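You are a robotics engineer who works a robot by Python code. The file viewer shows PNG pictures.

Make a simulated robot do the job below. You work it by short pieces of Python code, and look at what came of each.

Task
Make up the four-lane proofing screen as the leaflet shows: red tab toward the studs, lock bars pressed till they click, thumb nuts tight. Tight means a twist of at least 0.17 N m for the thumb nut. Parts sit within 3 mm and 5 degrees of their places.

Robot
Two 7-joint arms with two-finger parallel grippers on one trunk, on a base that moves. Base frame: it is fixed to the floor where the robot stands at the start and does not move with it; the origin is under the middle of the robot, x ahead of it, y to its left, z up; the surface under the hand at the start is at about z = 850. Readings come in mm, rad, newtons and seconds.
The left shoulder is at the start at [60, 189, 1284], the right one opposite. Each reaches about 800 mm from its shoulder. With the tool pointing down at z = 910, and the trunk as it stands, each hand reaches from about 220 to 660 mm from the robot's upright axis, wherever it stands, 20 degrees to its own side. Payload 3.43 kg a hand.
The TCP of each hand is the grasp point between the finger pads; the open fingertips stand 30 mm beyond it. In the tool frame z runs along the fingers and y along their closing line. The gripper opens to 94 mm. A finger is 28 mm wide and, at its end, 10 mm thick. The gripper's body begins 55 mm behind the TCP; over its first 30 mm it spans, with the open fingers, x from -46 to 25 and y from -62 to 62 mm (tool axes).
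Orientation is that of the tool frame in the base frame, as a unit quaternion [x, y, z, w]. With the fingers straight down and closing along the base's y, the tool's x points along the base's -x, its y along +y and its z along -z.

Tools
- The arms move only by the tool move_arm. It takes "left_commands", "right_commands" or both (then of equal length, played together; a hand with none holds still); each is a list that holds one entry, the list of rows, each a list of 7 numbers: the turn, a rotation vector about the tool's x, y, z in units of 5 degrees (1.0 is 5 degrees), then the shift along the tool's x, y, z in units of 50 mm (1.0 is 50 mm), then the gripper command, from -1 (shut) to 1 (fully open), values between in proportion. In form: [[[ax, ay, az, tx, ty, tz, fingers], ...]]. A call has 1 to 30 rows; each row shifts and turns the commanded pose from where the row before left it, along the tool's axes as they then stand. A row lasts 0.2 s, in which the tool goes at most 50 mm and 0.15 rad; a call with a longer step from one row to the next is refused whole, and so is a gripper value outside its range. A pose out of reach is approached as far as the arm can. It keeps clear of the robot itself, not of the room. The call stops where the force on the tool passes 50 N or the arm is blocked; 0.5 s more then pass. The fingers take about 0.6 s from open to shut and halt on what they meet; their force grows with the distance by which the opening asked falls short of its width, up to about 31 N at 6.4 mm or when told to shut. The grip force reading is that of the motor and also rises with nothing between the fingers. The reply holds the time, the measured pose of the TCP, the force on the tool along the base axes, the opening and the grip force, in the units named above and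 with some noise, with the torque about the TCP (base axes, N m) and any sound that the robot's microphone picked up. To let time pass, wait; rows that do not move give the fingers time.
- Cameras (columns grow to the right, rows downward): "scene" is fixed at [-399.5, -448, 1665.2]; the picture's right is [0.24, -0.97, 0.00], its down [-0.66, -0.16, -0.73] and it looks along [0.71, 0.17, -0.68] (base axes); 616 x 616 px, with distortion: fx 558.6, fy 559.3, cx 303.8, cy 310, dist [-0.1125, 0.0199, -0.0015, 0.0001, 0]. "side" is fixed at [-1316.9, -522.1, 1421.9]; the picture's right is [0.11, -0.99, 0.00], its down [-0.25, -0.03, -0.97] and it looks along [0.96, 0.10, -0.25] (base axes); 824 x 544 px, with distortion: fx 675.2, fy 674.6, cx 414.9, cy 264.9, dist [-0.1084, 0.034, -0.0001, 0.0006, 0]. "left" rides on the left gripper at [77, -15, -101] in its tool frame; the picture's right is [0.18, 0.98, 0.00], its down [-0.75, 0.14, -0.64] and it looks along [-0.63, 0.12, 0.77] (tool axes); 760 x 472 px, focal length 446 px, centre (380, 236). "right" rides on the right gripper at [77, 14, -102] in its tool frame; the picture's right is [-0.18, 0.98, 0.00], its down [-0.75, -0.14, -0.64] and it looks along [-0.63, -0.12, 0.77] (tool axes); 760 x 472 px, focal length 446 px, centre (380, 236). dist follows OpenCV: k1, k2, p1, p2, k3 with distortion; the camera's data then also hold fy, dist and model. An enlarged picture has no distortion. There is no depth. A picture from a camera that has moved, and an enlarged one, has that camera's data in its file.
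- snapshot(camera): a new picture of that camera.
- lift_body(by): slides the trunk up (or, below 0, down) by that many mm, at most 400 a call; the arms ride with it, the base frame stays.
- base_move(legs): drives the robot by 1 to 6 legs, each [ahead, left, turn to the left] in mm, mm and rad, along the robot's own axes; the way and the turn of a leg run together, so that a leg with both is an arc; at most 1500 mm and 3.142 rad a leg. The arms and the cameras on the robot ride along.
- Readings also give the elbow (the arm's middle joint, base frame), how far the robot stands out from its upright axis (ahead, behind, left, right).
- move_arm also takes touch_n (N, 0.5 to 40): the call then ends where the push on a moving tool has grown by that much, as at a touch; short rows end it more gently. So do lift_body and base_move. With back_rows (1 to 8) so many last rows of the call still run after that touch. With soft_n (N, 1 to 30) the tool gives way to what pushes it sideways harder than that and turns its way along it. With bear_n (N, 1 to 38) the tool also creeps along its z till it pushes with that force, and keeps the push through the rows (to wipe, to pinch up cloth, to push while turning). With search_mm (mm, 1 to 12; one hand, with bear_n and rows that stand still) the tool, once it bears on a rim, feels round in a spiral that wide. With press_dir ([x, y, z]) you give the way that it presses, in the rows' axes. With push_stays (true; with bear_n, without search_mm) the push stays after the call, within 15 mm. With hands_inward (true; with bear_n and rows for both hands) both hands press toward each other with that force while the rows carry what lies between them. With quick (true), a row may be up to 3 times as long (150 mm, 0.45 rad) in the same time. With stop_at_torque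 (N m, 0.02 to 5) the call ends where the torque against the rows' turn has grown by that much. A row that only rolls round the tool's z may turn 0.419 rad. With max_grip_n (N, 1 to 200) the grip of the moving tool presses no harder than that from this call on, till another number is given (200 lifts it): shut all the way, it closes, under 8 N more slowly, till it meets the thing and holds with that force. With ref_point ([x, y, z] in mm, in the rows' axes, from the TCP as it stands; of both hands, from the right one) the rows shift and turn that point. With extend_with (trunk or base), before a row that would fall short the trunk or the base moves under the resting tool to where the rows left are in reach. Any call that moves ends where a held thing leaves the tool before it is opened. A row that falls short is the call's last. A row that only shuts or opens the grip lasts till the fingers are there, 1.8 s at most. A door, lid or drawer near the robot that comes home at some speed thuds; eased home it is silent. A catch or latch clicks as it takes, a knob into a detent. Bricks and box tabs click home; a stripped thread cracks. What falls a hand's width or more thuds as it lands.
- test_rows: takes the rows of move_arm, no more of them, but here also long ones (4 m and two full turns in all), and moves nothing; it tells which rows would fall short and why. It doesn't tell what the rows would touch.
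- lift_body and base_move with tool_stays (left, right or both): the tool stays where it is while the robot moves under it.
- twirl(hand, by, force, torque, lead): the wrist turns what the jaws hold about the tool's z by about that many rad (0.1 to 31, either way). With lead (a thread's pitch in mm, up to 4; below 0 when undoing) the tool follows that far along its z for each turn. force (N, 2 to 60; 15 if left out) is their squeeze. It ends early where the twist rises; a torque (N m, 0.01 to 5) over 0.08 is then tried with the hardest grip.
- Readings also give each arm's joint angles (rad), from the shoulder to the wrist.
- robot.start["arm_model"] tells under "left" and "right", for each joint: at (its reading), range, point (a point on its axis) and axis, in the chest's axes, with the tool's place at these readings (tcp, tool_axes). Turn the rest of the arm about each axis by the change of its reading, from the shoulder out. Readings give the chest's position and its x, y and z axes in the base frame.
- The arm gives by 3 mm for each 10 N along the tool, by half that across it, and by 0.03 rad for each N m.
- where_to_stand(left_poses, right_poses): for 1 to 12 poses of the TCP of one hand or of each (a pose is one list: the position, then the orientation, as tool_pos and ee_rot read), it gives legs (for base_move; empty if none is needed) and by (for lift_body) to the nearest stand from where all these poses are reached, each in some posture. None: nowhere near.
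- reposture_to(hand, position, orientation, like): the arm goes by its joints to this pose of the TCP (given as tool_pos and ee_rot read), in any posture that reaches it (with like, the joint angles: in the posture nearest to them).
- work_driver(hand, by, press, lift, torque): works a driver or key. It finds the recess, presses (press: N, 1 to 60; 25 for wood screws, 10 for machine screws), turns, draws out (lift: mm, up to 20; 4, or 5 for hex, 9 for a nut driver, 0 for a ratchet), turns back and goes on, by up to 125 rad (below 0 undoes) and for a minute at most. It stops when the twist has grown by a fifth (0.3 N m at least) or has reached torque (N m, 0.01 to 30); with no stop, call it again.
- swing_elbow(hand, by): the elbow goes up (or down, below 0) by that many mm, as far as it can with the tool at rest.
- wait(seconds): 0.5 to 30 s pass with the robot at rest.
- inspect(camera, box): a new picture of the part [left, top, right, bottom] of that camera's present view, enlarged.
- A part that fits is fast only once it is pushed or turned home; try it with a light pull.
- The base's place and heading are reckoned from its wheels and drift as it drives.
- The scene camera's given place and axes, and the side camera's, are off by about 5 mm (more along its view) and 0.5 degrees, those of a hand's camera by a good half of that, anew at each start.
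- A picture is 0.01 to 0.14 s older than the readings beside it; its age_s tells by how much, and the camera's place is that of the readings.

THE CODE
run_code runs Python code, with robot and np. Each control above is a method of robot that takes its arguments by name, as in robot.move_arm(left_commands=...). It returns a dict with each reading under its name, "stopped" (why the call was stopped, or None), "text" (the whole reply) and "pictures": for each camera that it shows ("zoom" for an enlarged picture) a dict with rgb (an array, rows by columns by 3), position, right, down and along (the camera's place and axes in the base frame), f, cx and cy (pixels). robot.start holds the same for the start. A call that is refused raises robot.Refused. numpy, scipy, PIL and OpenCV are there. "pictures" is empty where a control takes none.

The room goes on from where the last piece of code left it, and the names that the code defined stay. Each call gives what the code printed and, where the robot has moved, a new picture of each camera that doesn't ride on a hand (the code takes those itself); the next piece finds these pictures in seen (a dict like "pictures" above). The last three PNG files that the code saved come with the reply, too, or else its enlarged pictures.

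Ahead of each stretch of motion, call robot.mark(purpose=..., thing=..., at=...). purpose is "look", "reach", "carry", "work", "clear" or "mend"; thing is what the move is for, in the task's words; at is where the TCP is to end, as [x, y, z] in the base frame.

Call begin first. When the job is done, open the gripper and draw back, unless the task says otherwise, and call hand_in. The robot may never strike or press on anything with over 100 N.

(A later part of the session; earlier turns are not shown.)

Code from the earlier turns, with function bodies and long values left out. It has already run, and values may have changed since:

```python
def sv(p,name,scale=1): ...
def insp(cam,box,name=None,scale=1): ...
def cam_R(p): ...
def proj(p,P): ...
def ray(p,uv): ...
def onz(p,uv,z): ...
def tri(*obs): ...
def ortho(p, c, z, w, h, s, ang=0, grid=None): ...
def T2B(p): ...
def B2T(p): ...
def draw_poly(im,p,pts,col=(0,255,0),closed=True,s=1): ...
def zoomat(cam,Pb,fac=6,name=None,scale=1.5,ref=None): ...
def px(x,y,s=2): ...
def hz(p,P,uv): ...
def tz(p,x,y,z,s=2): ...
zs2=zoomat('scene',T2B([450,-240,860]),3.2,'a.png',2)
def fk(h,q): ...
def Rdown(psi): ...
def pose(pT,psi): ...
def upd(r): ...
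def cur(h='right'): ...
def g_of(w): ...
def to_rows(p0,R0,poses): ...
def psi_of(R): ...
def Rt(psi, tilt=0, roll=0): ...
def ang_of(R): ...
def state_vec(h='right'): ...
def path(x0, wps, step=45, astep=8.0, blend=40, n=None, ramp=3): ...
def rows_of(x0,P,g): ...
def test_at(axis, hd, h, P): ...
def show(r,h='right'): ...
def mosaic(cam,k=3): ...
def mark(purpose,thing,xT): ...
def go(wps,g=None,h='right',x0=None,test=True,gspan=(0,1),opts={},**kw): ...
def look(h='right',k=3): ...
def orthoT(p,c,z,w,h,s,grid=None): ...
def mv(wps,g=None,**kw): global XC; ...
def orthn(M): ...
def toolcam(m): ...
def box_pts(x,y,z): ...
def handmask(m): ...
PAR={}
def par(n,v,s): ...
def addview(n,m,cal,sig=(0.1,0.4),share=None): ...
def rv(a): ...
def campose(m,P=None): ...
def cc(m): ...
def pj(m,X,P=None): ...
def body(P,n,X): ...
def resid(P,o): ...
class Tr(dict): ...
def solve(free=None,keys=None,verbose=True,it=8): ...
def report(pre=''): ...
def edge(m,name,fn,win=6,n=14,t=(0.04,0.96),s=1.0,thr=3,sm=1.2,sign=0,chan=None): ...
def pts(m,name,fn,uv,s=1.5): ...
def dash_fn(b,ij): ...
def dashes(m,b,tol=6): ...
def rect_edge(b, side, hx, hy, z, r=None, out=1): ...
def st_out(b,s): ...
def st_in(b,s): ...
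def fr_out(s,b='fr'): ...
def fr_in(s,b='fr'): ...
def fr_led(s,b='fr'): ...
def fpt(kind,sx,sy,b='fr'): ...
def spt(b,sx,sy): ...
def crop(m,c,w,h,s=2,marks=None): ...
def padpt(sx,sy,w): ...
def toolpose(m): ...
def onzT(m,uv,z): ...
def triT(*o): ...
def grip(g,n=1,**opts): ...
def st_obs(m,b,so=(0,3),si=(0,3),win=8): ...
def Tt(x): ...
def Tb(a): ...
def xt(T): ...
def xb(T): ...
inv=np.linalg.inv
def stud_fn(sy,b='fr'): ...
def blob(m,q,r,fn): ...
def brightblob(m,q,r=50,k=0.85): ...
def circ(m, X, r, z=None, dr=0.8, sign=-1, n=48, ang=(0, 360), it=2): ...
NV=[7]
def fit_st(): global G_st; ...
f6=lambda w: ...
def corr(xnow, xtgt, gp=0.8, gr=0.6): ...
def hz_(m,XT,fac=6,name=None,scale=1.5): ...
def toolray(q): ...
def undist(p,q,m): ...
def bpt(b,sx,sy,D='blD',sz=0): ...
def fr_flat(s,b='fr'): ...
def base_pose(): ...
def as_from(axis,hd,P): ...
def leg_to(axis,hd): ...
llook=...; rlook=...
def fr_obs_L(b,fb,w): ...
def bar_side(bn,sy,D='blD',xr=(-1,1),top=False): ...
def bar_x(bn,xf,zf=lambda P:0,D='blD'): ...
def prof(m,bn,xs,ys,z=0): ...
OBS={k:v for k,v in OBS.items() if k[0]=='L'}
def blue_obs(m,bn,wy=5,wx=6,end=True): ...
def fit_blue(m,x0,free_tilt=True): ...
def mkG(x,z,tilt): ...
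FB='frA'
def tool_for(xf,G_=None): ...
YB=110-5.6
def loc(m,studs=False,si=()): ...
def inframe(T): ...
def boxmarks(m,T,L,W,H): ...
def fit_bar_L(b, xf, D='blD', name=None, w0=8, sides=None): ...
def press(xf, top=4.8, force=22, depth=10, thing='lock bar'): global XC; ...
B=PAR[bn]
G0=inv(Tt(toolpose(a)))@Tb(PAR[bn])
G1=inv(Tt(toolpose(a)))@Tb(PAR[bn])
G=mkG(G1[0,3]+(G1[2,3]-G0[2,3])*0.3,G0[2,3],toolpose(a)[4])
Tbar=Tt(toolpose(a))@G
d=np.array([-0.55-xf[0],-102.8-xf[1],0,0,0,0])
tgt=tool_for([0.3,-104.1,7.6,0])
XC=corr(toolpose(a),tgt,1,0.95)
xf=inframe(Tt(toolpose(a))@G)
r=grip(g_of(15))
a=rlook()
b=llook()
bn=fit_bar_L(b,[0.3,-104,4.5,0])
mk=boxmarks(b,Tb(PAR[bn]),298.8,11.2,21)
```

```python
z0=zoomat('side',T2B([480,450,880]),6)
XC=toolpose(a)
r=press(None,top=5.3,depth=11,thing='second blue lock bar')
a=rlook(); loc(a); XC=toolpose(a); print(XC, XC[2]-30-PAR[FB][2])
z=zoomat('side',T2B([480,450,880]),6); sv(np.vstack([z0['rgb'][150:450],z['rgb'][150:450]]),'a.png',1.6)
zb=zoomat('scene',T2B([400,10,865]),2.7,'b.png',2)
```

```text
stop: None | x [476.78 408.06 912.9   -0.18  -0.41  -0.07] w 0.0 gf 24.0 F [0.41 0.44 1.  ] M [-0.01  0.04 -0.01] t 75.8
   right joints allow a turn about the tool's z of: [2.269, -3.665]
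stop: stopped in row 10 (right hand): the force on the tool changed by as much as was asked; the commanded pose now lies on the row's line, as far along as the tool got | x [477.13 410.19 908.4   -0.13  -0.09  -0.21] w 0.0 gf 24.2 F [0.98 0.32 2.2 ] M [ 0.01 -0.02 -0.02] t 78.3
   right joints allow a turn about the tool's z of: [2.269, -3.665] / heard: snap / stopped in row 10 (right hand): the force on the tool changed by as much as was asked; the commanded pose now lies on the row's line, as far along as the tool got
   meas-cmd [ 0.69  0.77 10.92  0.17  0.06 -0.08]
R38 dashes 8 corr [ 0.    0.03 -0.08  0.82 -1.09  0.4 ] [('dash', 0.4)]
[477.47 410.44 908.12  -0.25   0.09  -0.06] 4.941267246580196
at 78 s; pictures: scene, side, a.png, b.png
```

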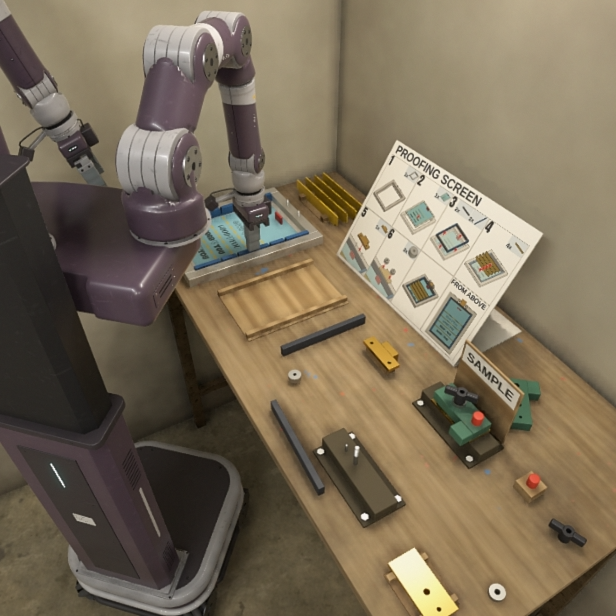

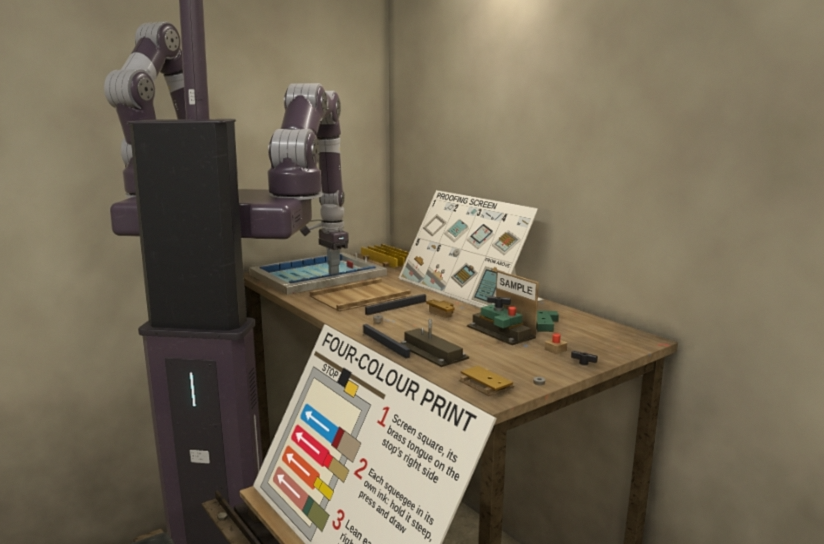

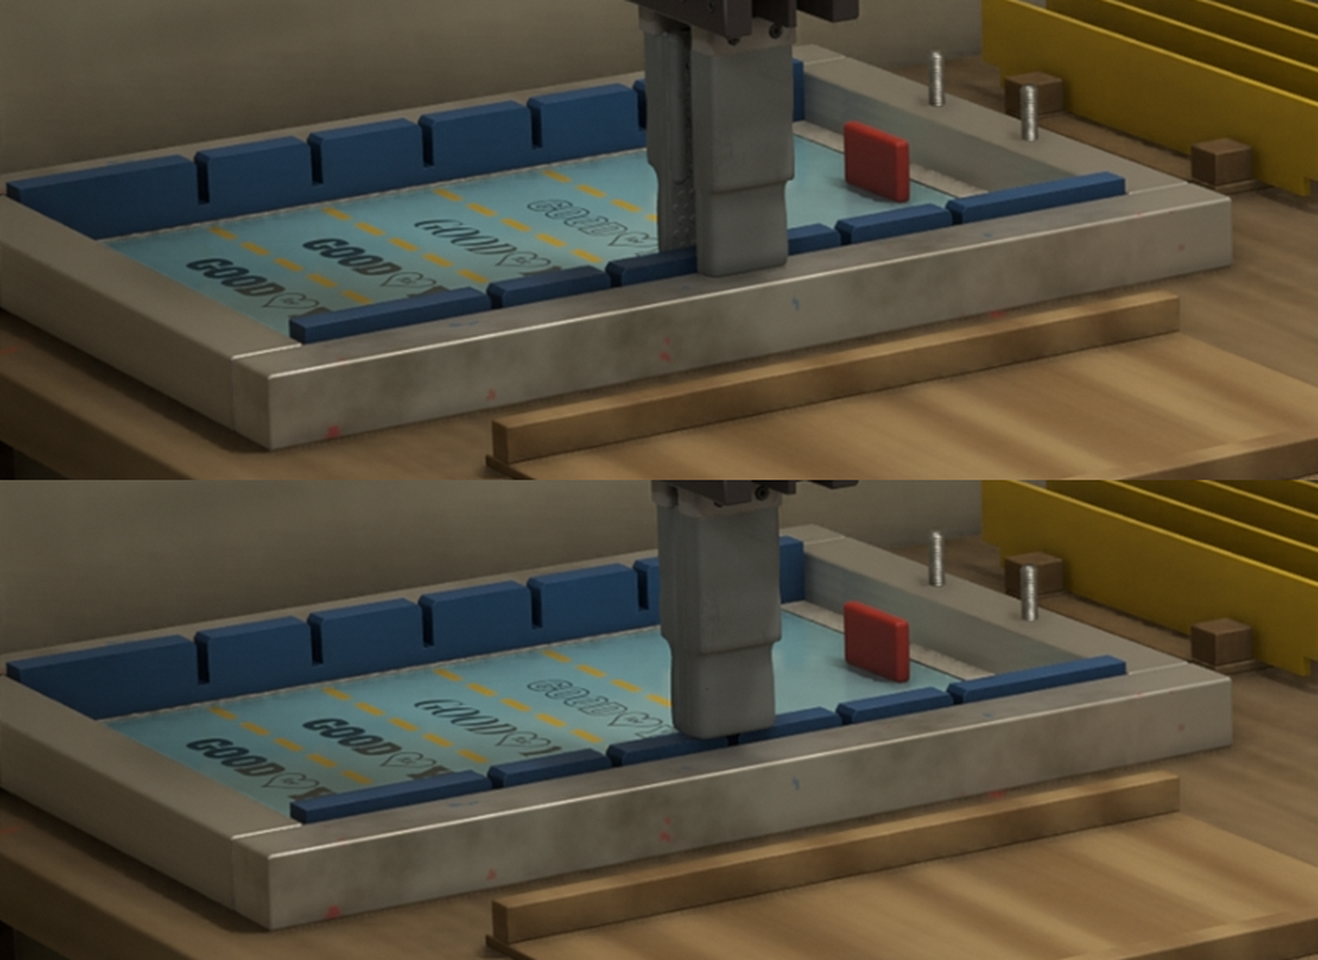

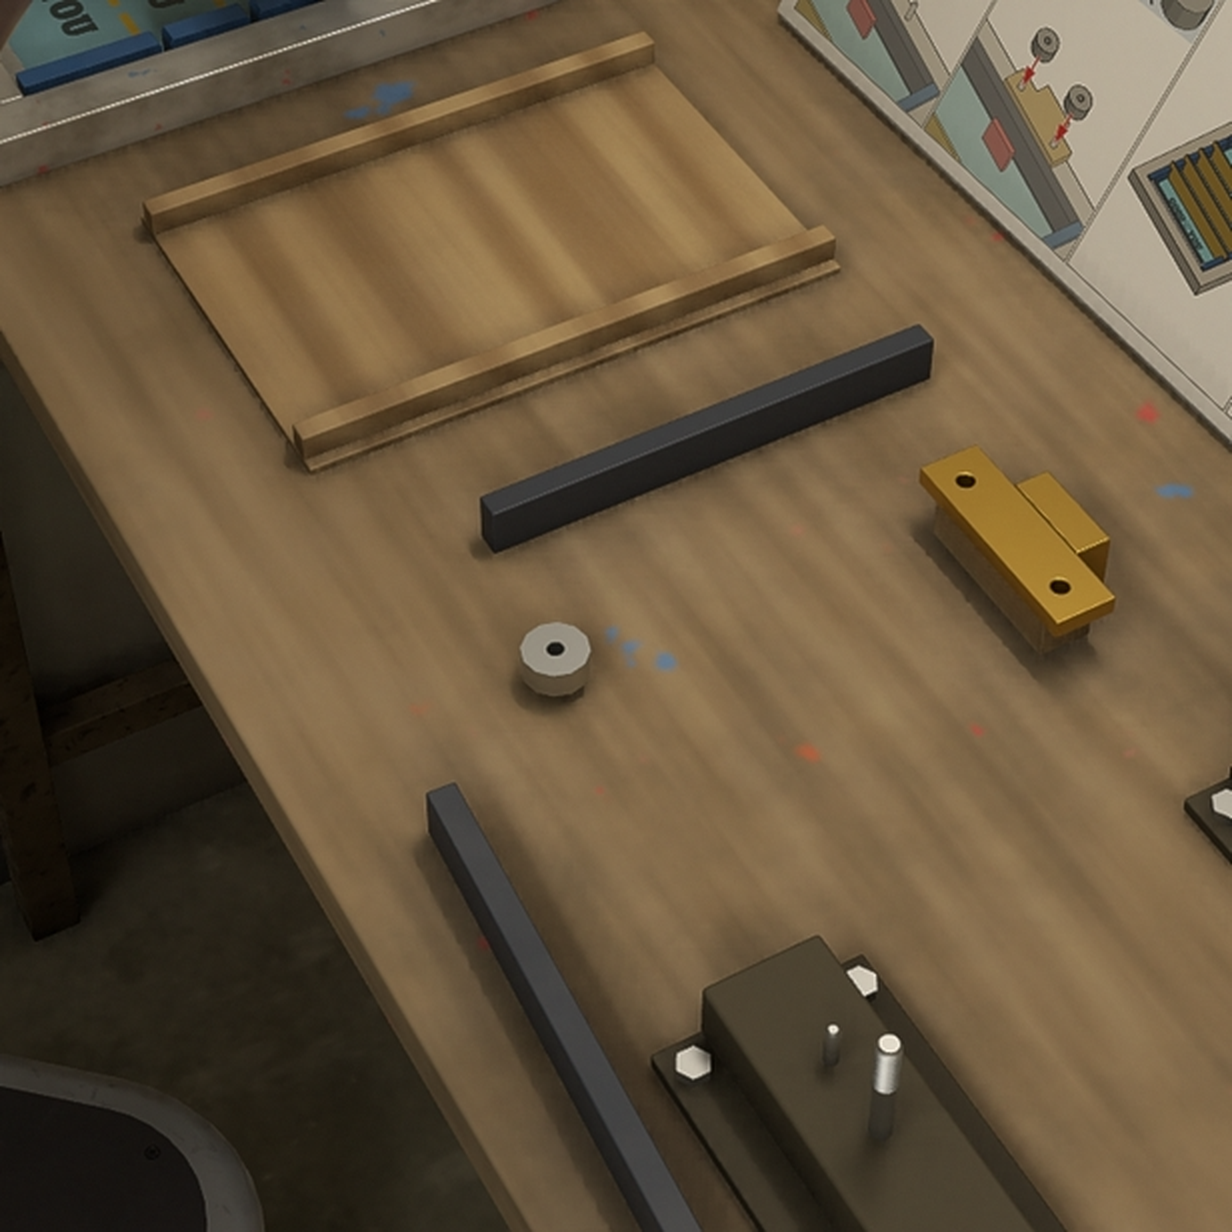

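```python
DA=Tb(PAR['frA'])@inv(Tb(PAR['fr']))
def sc(m,x,y,z,s=2,D=None):
    if 'cal' not in m: addview('S%d'%NV[0],m,'CS',share='v_S1'); NV[0]+=1
    return ((DA if D is None else D)@np.r_[onzT(m,px(x,y,s),z+0.95),1])[:3]
k1=[sc(zb,*q,871.4) for q in ((481,496),(492,513),(918,324),(933,340))]; print(np.array(k1))
k2=[sc(zb,*q,871.4) for q in ((427,794),(455,783))]+[sc(zs2,*q,871.4) for q in ((66,801),(101,787))]; print(np.array(k2))
print('check b2',(DA@np.r_[PAR['bl2'][:3],1])[:3])
print('nut1',sc(zb,555,649,866),'tongue',sc(zb,965,481,879),sc(zb,1060,587,879))
c1=np.mean(k1,0); d=k1[2]+k1[3]-k1[0]-k1[1]; y1=np.degrees(np.arctan2(d[1],d[0])); print(c1,y1,np.linalg.norm(d)/2)
c2=np.mean(k2,0); d=k2[2]+k2[3]-k2[0]-k2[1]; y2=np.degrees(np.arctan2(d[1],d[0])); print(c2,y2,np.linalg.norm(d)/2)
mark('reach','first black lock bar',[c1[0],c1[1],895.6])
r=mv([[XC[0],XC[1],955,0],[c1[0],c1[1]+10,965,y1],[c1[0],c1[1],942,y1]],g=g_of(32),gspan=(0.2,0.7),blend=40,step=40)
a=rlook(); sv(a,'a.png',0.6)
```

```text
[[389.43  99.2  871.44]
 [389.    89.5  871.44]
 [582.6   98.15 871.44]
 [582.63  87.58 871.44]]
[[ 309.94  -15.3   871.44]
 [ 320.28  -15.75  871.44]
 [ 297.93 -208.31  871.44]
 [ 307.71 -209.29  871.44]]
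check b2 [ 488.41 -252.41  871.43]
nut1 [380.14  24.23 866.04] tongue [545.68  11.87 879.04] [545.62 -48.24 879.04]
[485.92  93.61 871.44] -0.43903996798065886 193.40549579610504
[ 308.97 -112.16  871.44] -93.63825386452761 193.66484232245114
stop: None | x [485.79  93.24 941.8   -0.39  -0.3   -0.12] w 33.0 gf 0.1 F [-0.22  0.35  0.2 ] M [ 0.04 -0.01  0.  ] t 81.7
   right joints allow a turn about the tool's z of: [6.109, -5.585]
   meas-cmd [-0.12 -0.37 -0.2   0.05 -0.3  -0.12]
at 82 s; pictures: scene, side, a.png
```

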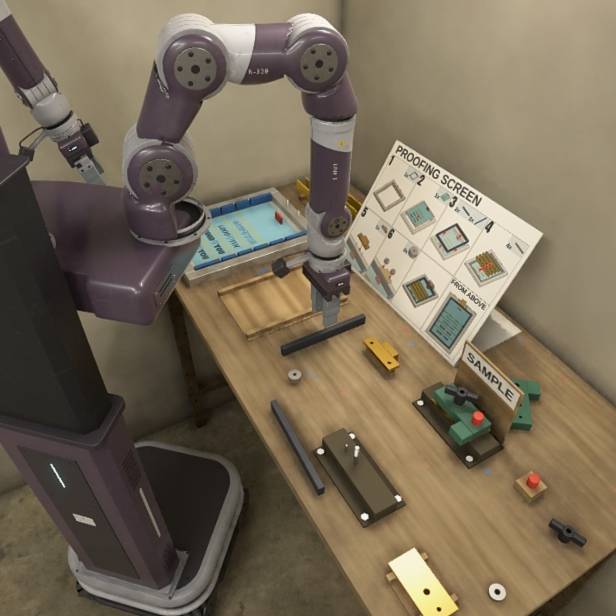

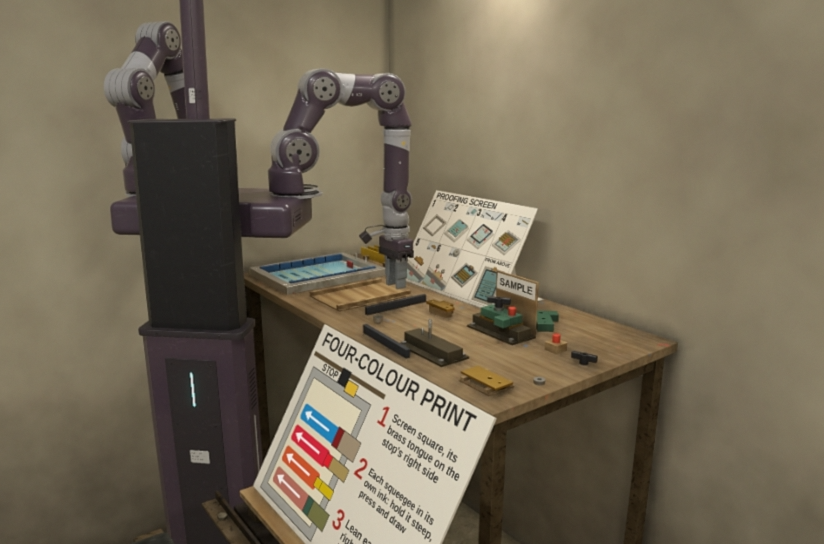

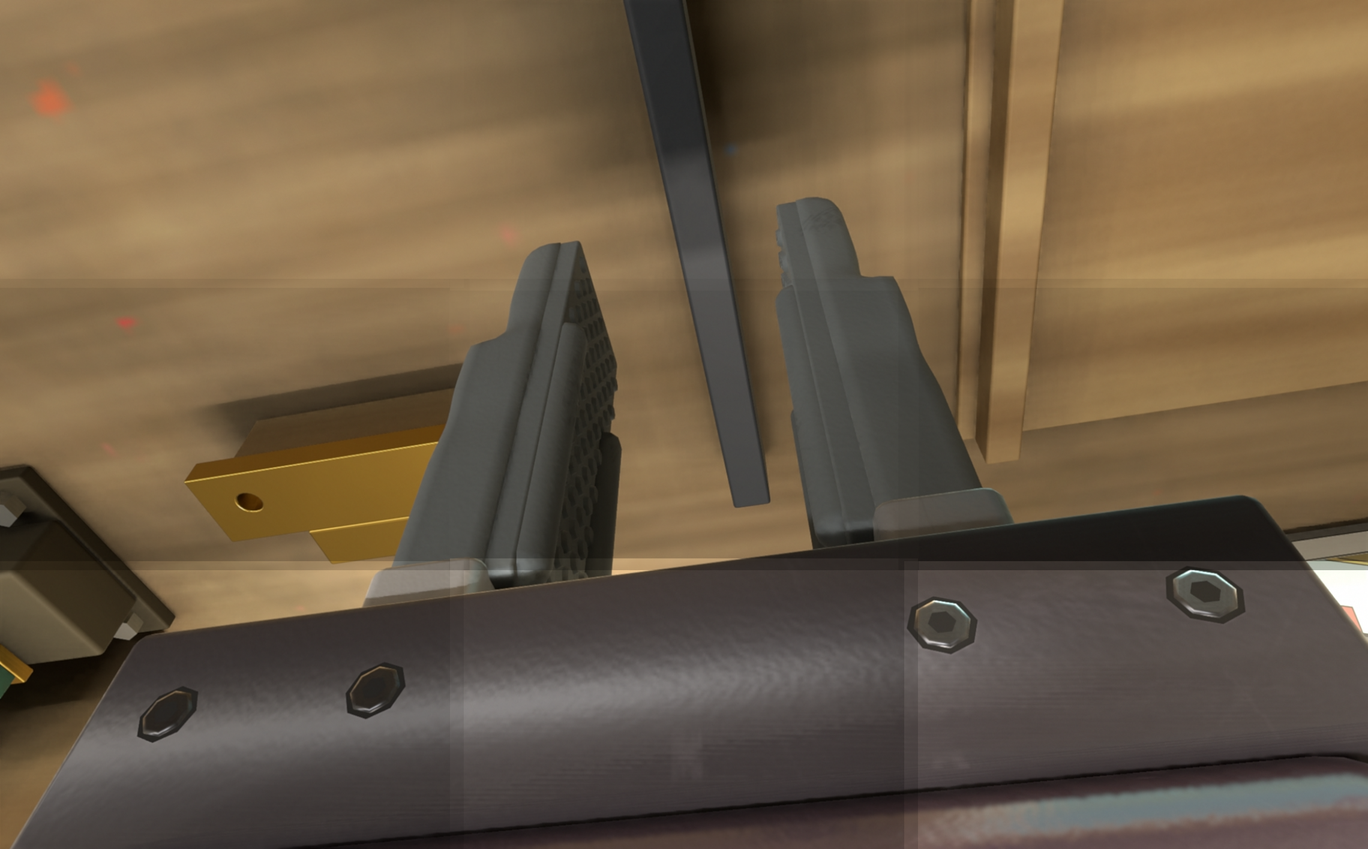

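```python
par('bkD',[195,11.2,21],[1,0.5,0.3])
def fit_black(m,x0,end=True,w0=20,free=()):
    bn='k'+m['name']; par(bn,x0,[5,5,0.05,3])
    for i in range(3):
        w=w0 if i==0 else 5
        for sy in(1,-1): edge(m,bn+'s%d'%sy,bar_side(bn,sy,'bkD'),win=w,chan=(1,0,-1),n=24,s=1 if sy==-1 else 3,thr=2)
        if end: edge(m,bn+'e',bar_x(bn,lambda P:P['bkD'][0]/2-0.3,D='bkD'),win=w,chan=(1,0,-1),n=4,t=(.3,.7),s=0.7)
        solve(free=[bn]+list(free),keys=[k for k in OBS if bn in k],verbose=i==2)
    print([(k.split(bn)[-1],len(o['uv']),round(float(np.sqrt(np.mean(resid(PAR,o)**2))),1)) for k,o in OBS.items() if bn in k])
    return bn
bn=fit_black(a,[c1[0],c1[1],871.2,y1],free=['bkD']); print(toolpose(a)); Rk=a
B=PAR[bn]; tgt=f6([B[0],B[1],B[2]+24.2,B[3]]); XC=corr(toolpose(a),tgt,0.9,0.6)
assert np.linalg.norm(B[:2]-c1[:2])<5
r=mv([tgt+[0,0,12,0,0,0]],g=g_of(26),step=15,ramp=2)
r=mv([tgt],step=4,ramp=1,opts=dict(touch_n=4))
a=rlook(); bn=fit_black(a,B.copy(),end=False); G0=inv(Tt(toolpose(a)))@Tb(PAR[bn]); print(G0[:3,3],toolpose(a))
z=zoomat('side',T2B([486,94,880]),6,'a.png',1.5)
```

```text
kR40 [485.91  93.01 871.2   -0.16] +- [5.   0.05 0.05 0.04]
bkD [195.    10.33  20.99] +- [1.  0.1 0.3]
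[('s1', 24, 0.1), ('s-1', 24, 0.1)]
[484.81  92.68 942.18  -0.43  -0.3   -0.11]
stop: None | x [487.99  93.1  906.    -0.39  -0.1    0.05] w 26.1 gf 0.1 F [-0.06 -0.21  0.7 ] M [-0.01 -0.02  0.  ] t 83.0
   right joints allow a turn about the tool's z of: [6.109, -5.585]
   meas-cmd [ 2.08  0.09 -1.4  -0.23 -0.1   0.05]
stop: None | x [487.17  92.37 894.3   -0.39  -0.1    0.05] w 26.1 gf 0.0 F [-1.14  0.1  -0.1 ] M [-0.02  0.03  0.03] t 84.2
   right joints allow a turn about the tool's z of: [6.109, -5.585]
   meas-cmd [ 1.25 -0.64 -1.1  -0.23 -0.1   0.05]
kR41 [485.91  92.86 871.19  -0.2 ] +- [5.   0.03 0.05 0.04]
[('s1', 24, 0.6), ('s-1', 24, 0.2)]
[ 0.42  0.86 24.09] [486.34  92.01 895.28  -0.49  -0.03   0.04]
at 84 s; pictures: scene, side, a.png
```

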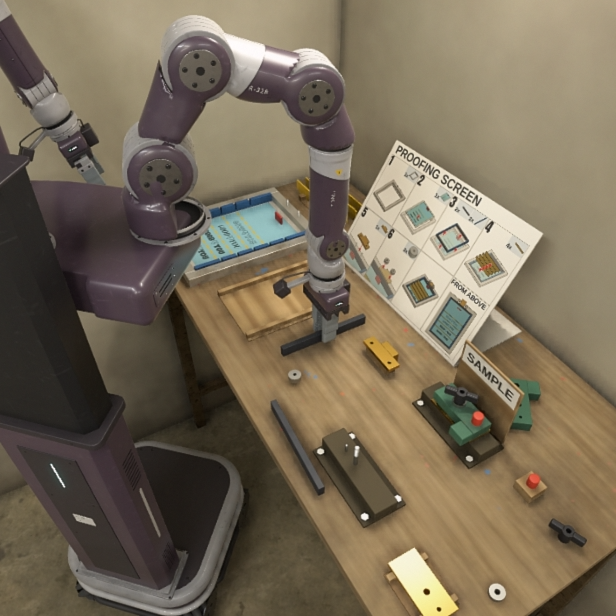

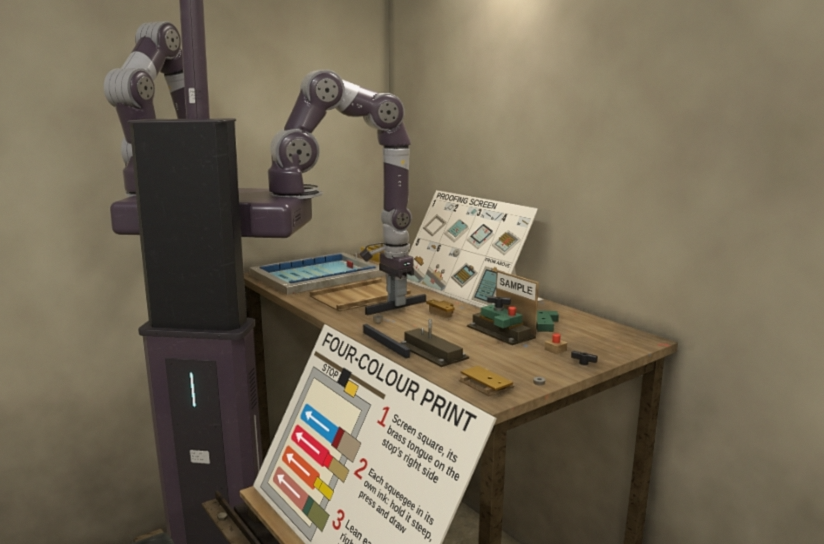

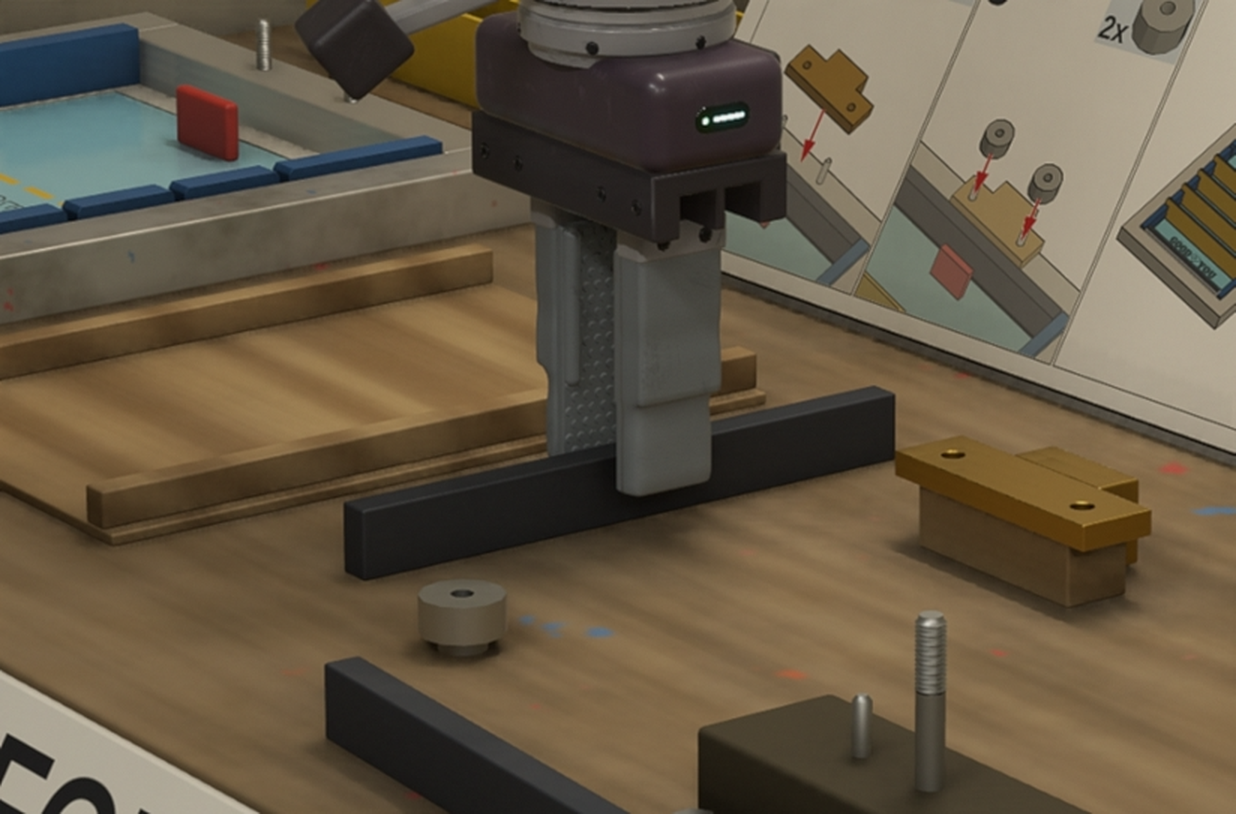

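```python
r=grip(-1); assert 8.5<r['right_width']<12
G=mkG(G0[0,3],G0[2,3],toolpose(a)[4])
tgt=tool_for([142,2,35,90,0,-1.8]); print(tgt)
mark('carry','first black lock bar',tool_for([144.5,0,7,90]))
r=mv([[XC[0],XC[1],975,0],[540,370,980,70],tgt+[0,0,45,0,0,0],tgt],blend=40,step=40)
a=rlook(); b=llook(); loc(a,studs=True); loc(b); Tbar=Tt(toolpose(a))@G; print(toolpose(a),inframe(Tbar))
mk=boxmarks(b,Tbar,195,10.4,21); sv(crop(b,mk.mean(0),640,260,2.4,mk),'a.png'); sv(a,'b.png',0.5)
```

```text
stop: None | x [487.24  92.44 894.6   -0.39  -0.1    0.05] w 10.2 gf 30.9 F [ 0.45 -0.69  0.1 ] M [-0.    0.01  0.04] t 84.8
   right joints allow a turn about the tool's z of: [6.109, -5.585]
[619.61 515.37 932.27  89.81   1.77  -0.  ]
stop: None | x [618.69 516.24 930.6   89.81   1.68  -0.2 ] w 10.1 gf 31.0 F [ 0.07  0.07 -0.8 ] M [-0.    0.01 -0.01] t 89.5
   right joints allow a turn about the tool's z of: [3.84, -2.094]
   meas-cmd [-0.92  0.88 -1.67  0.   -0.09 -0.2 ]
R42 dashes 7 corr [ 0.18 -0.01 -0.1   0.6  -0.45  0.93] [('dash', 0.7), ('stud-1', 0.4)]
L43 dashes 32 corr [ 0.02  0.06 -0.02  0.36  0.37 -1.61] [('dash', 0.3), ('fi2', 0.5)]
[619.22 516.58 928.86  89.65   1.89  -0.23] [141.52   3.26  31.59  89.84   0.23  -1.92]
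at 90 s; pictures: scene, side, a.png, b.png
```

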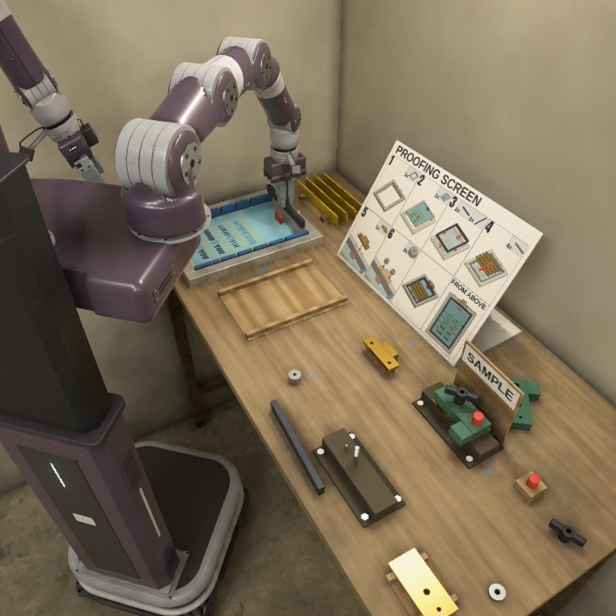

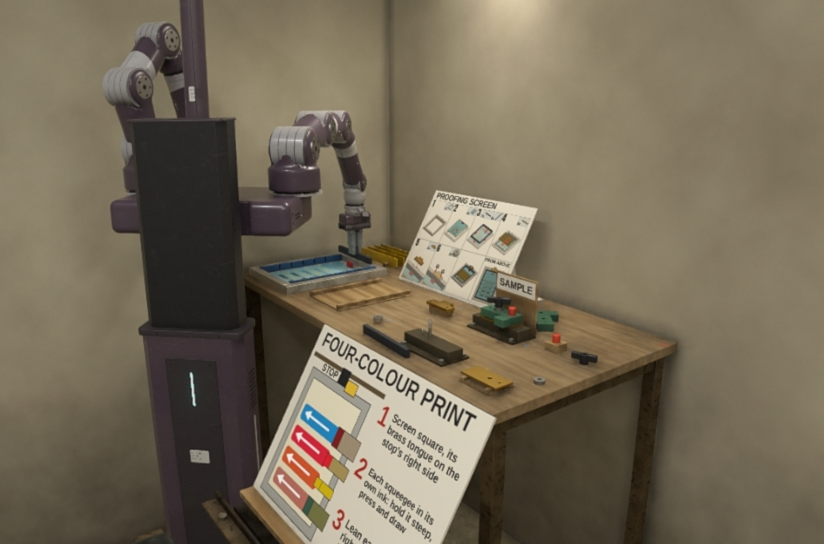

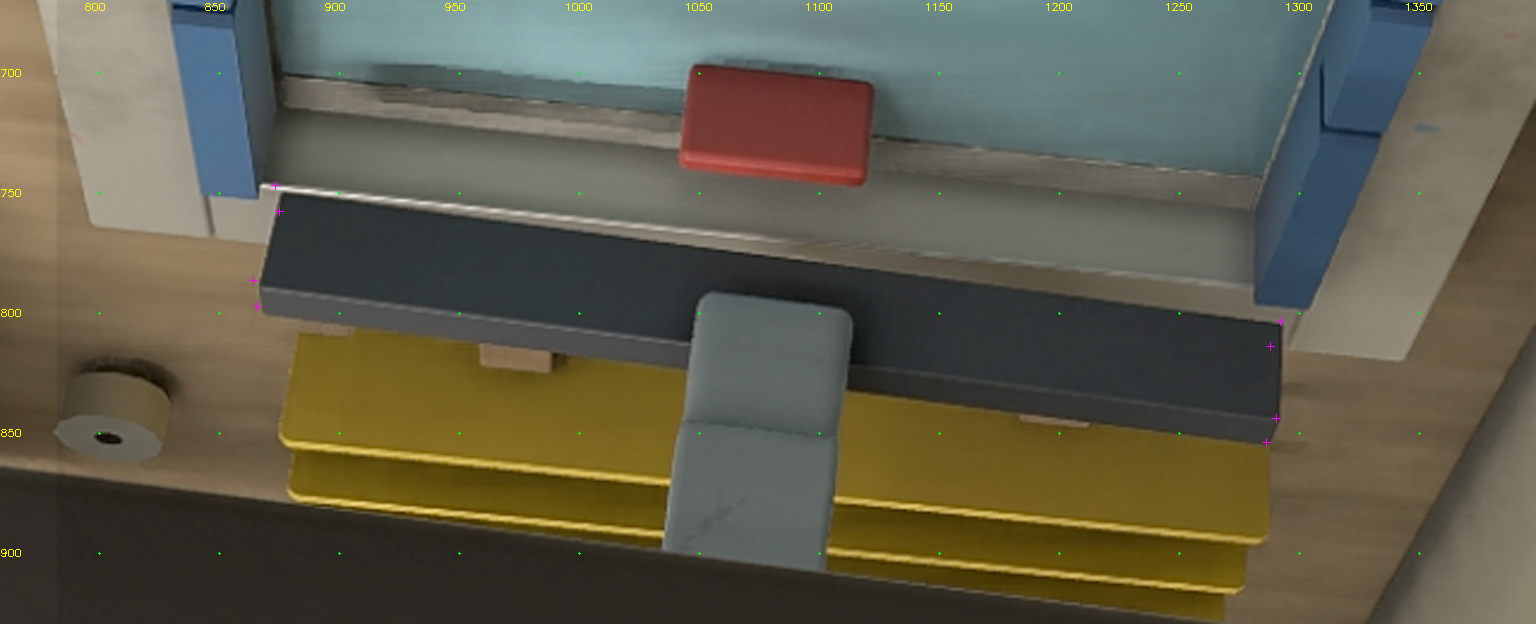

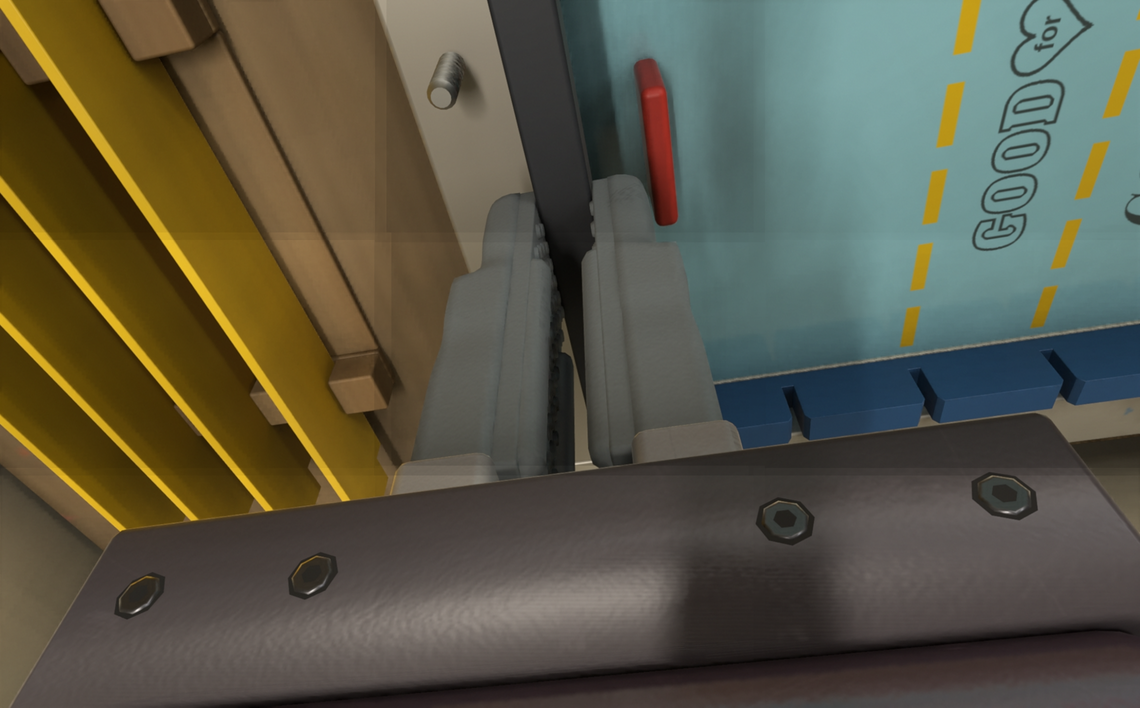

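```python
def fit_cross_L(b,T0,D='bkD',free=(),w0=8,ends=(0.15,0.85),bot=True,zs=2):
    bn='x'+b['name']; par(bn,xb(T0),[0.3,3,zs,0.1,0.2,0.5])
    def E(p,q): return lambda P,c: body(P,bn,np.array([p,q])*P[D][:3]*[.5,.5,-1])
    s=np.sign((inv(T0)@np.r_[campose(b)[0],1])[1])
    for i in range(3):
        w=w0 if i==0 else 3
        for e in(1,-1):
            if bot: edge(b,bn+'bot%d'%e,E([.25*e,s,1],[.85*e,s,1]),win=w,n=8)
            edge(b,bn+'top%d'%e,E([.25*e,-s,0.01],[.9*e,-s,0.01]),win=w,n=8)
            edge(b,bn+'end%d'%e,E([e,s,0],[e,s,1]),win=w,n=4,t=ends,s=0.5)
        solve(free=[bn]+list(free),keys=[k for k in OBS if bn in k],verbose=i==2 and list(free))
    print([(k.split(bn)[-1],len(o['uv']),round(float(np.sqrt(np.mean(resid(PAR,o)**2))),1)) for k,o in OBS.items() if bn in k])
    print('L: bar in frame',inframe(Tb(PAR[bn]))); return bn
bn=fit_cross_L(b,Tbar,free=['bkD'],ends=(0.3,0.7))
par('yb',[98.5,-98.5,3.6],[1,1,0.1])
for i,(ix,sg) in enumerate(((0,1),(1,-1))):
    edge(b,'blo%d'%i,lambda P,c,ix=ix,sg=sg: body(P,FB,[[95,P['yb'][ix]+sg*11.2,P['yb'][2]],[147,P['yb'][ix]+sg*11.2,P['yb'][2]]]),win=5,chan=(1,0,-1))
solve(free=['yb'])
G=inv(Tt(toolpose(a)))@Tb(PAR[bn]); print(G[:3,3])
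```

```text
bkD [194.15  11.15  20.98] +- [0.21 0.5  0.3 ]
[('bot1', 8, 0.0), ('end1', 4, 0.0), ('bot-1', 8, 0.2), ('end-1', 4, 0.1)]
L: bar in frame [141.55   4.22  32.49  89.84   0.23  -1.79]
yb [ 98.37 -98.38   3.6 ] +- [0.13 0.13 0.1 ]
[-0.57 -0.03 23.22]
at 90 s; pictures: none, as the robot has not moved
```

```python
xf=inframe(Tb(PAR[bn])); d=np.array([142.3-xf[0],0.2-xf[1],0,0.08,0,0])
r=mv([XC+d+[0,0,-2.5,0,0,0],XC+d+[0,0,24.3-xf[2],0,0,0]],step=2.5,ramp=1,blend=1,opts=dict(touch_n=2.5))
a=rlook(); b=llook(); loc(a,studs=True); loc(b); Tbar=Tt(toolpose(a))@G; print(inframe(Tbar))
bn=fit_cross_L(b,Tbar,ends=(0.3,0.7)); mk=boxmarks(b,Tb(PAR[bn]),194.2,10.4,21); sv(crop(b,mk.mean(0),640,200,2.2,mk),'a.png')
```

```text
stop: None | x [621.09 510.31 921.6   89.81   1.68  -0.2 ] w 10.1 gf 30.7 F [ 0.15 -0.14 -1.1 ] M [-0.02  0.03  0.03] t 91.0
   right joints allow a turn about the tool's z of: [3.84, -2.094]
   meas-cmd [ 0.73 -1.03 -2.48 -0.08 -0.09 -0.2 ]
R44 dashes 6 corr [ 0.12 -0.02 -0.16  1.02 -0.56 -0.25] [('dash', 0.4), ('stud-1', 0.3)]
L45 dashes 32 corr [ 0.02  0.06 -0.02  0.37  0.31 -1.57] [('dash', 0.3), ('fi2', 0.5)]
[142.2   -0.92  24.57  89.88   0.24  -1.84]
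[('bot1', 8, 0.0), ('end1', 4, 0.1), ('bot-1', 8, 0.0), ('end-1', 4, 0.2)]
L: bar in frame [142.15  -1.03  24.79  89.88   0.25  -1.73]
at 91 s; pictures: scene, side, a.png
```

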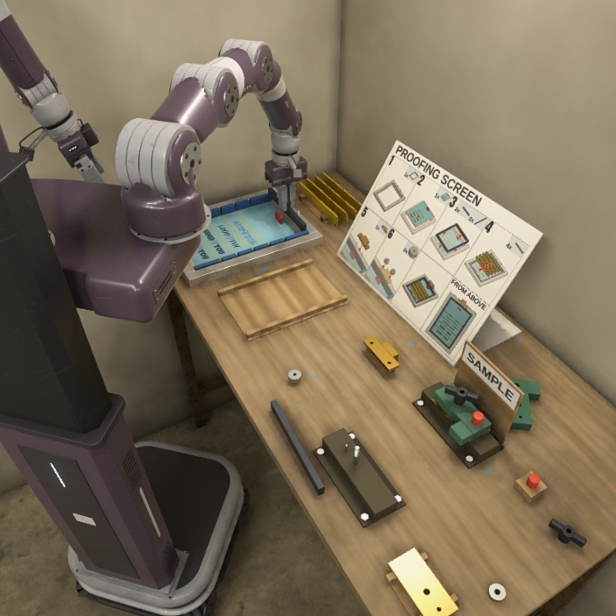

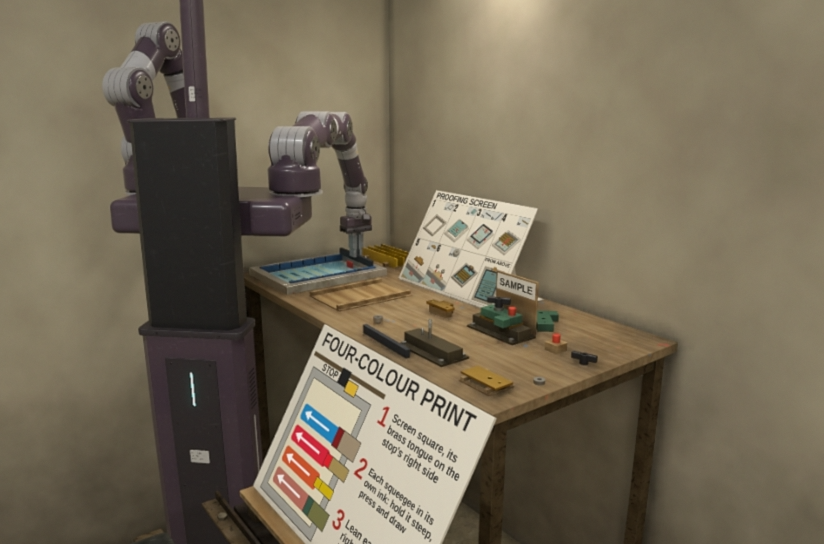

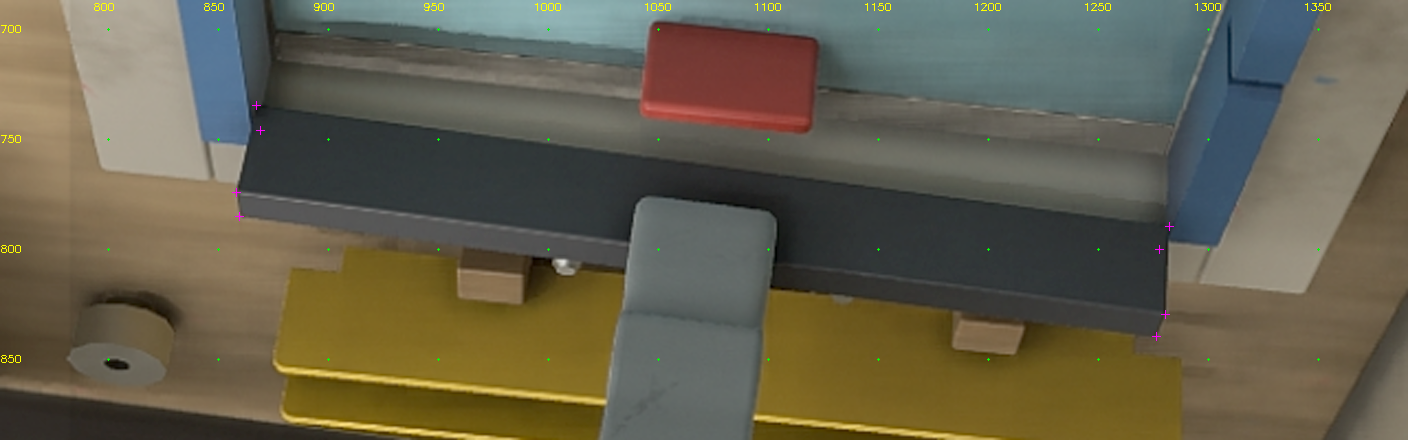

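```python
tgt=tool_for([144.4,0,8.4,90]); XC=toolpose(a); XC[3]=tgt[3]-0.05; XC[5]*=0.5; XC[4]-=0.05
r=mv([XC+[0.4,0.1,-6.5,0,0,0],tgt+[0,0,3.5,0,0,0],tgt],step=2,astep=0.45,ramp=1,blend=1,opts=dict(touch_n=4))
a=rlook(); b=llook(); loc(a,studs=True); loc(b); Tbar=Tt(toolpose(a))@G; print(inframe(Tbar))
mk=boxmarks(b,Tbar,194.2,10.4,21); sv(crop(b,mk.mean(0),640,200,2.2,mk),'a.png'); sv(a,'b.png',0.5)
```

```text
stop: None | x [620.89 511.86 905.8   89.71   0.26  -0.02] w 10.1 gf 31.3 F [-0.34 -0.37 -0.6 ] M [-0.01  0.02  0.  ] t 93.1
   right joints allow a turn about the tool's z of: [3.84, -2.094]
   meas-cmd [-1.08 -1.21  1.   -0.1   0.16 -0.02]
R46 dashes 3 corr [ 0.05  0.04 -0.12  0.07 -0.76  0.72] [('dash', 0.2), ('stud-1', 0.2)]
L47 dashes 32 corr [ 0.02  0.05 -0.01  0.29  0.33 -1.6 ] [('dash', 0.3), ('fi2', 0.5)]
[143.97  -0.41   8.65  89.88  -0.01  -0.33]
at 93 s; pictures: scene, side, a.png, b.png
```

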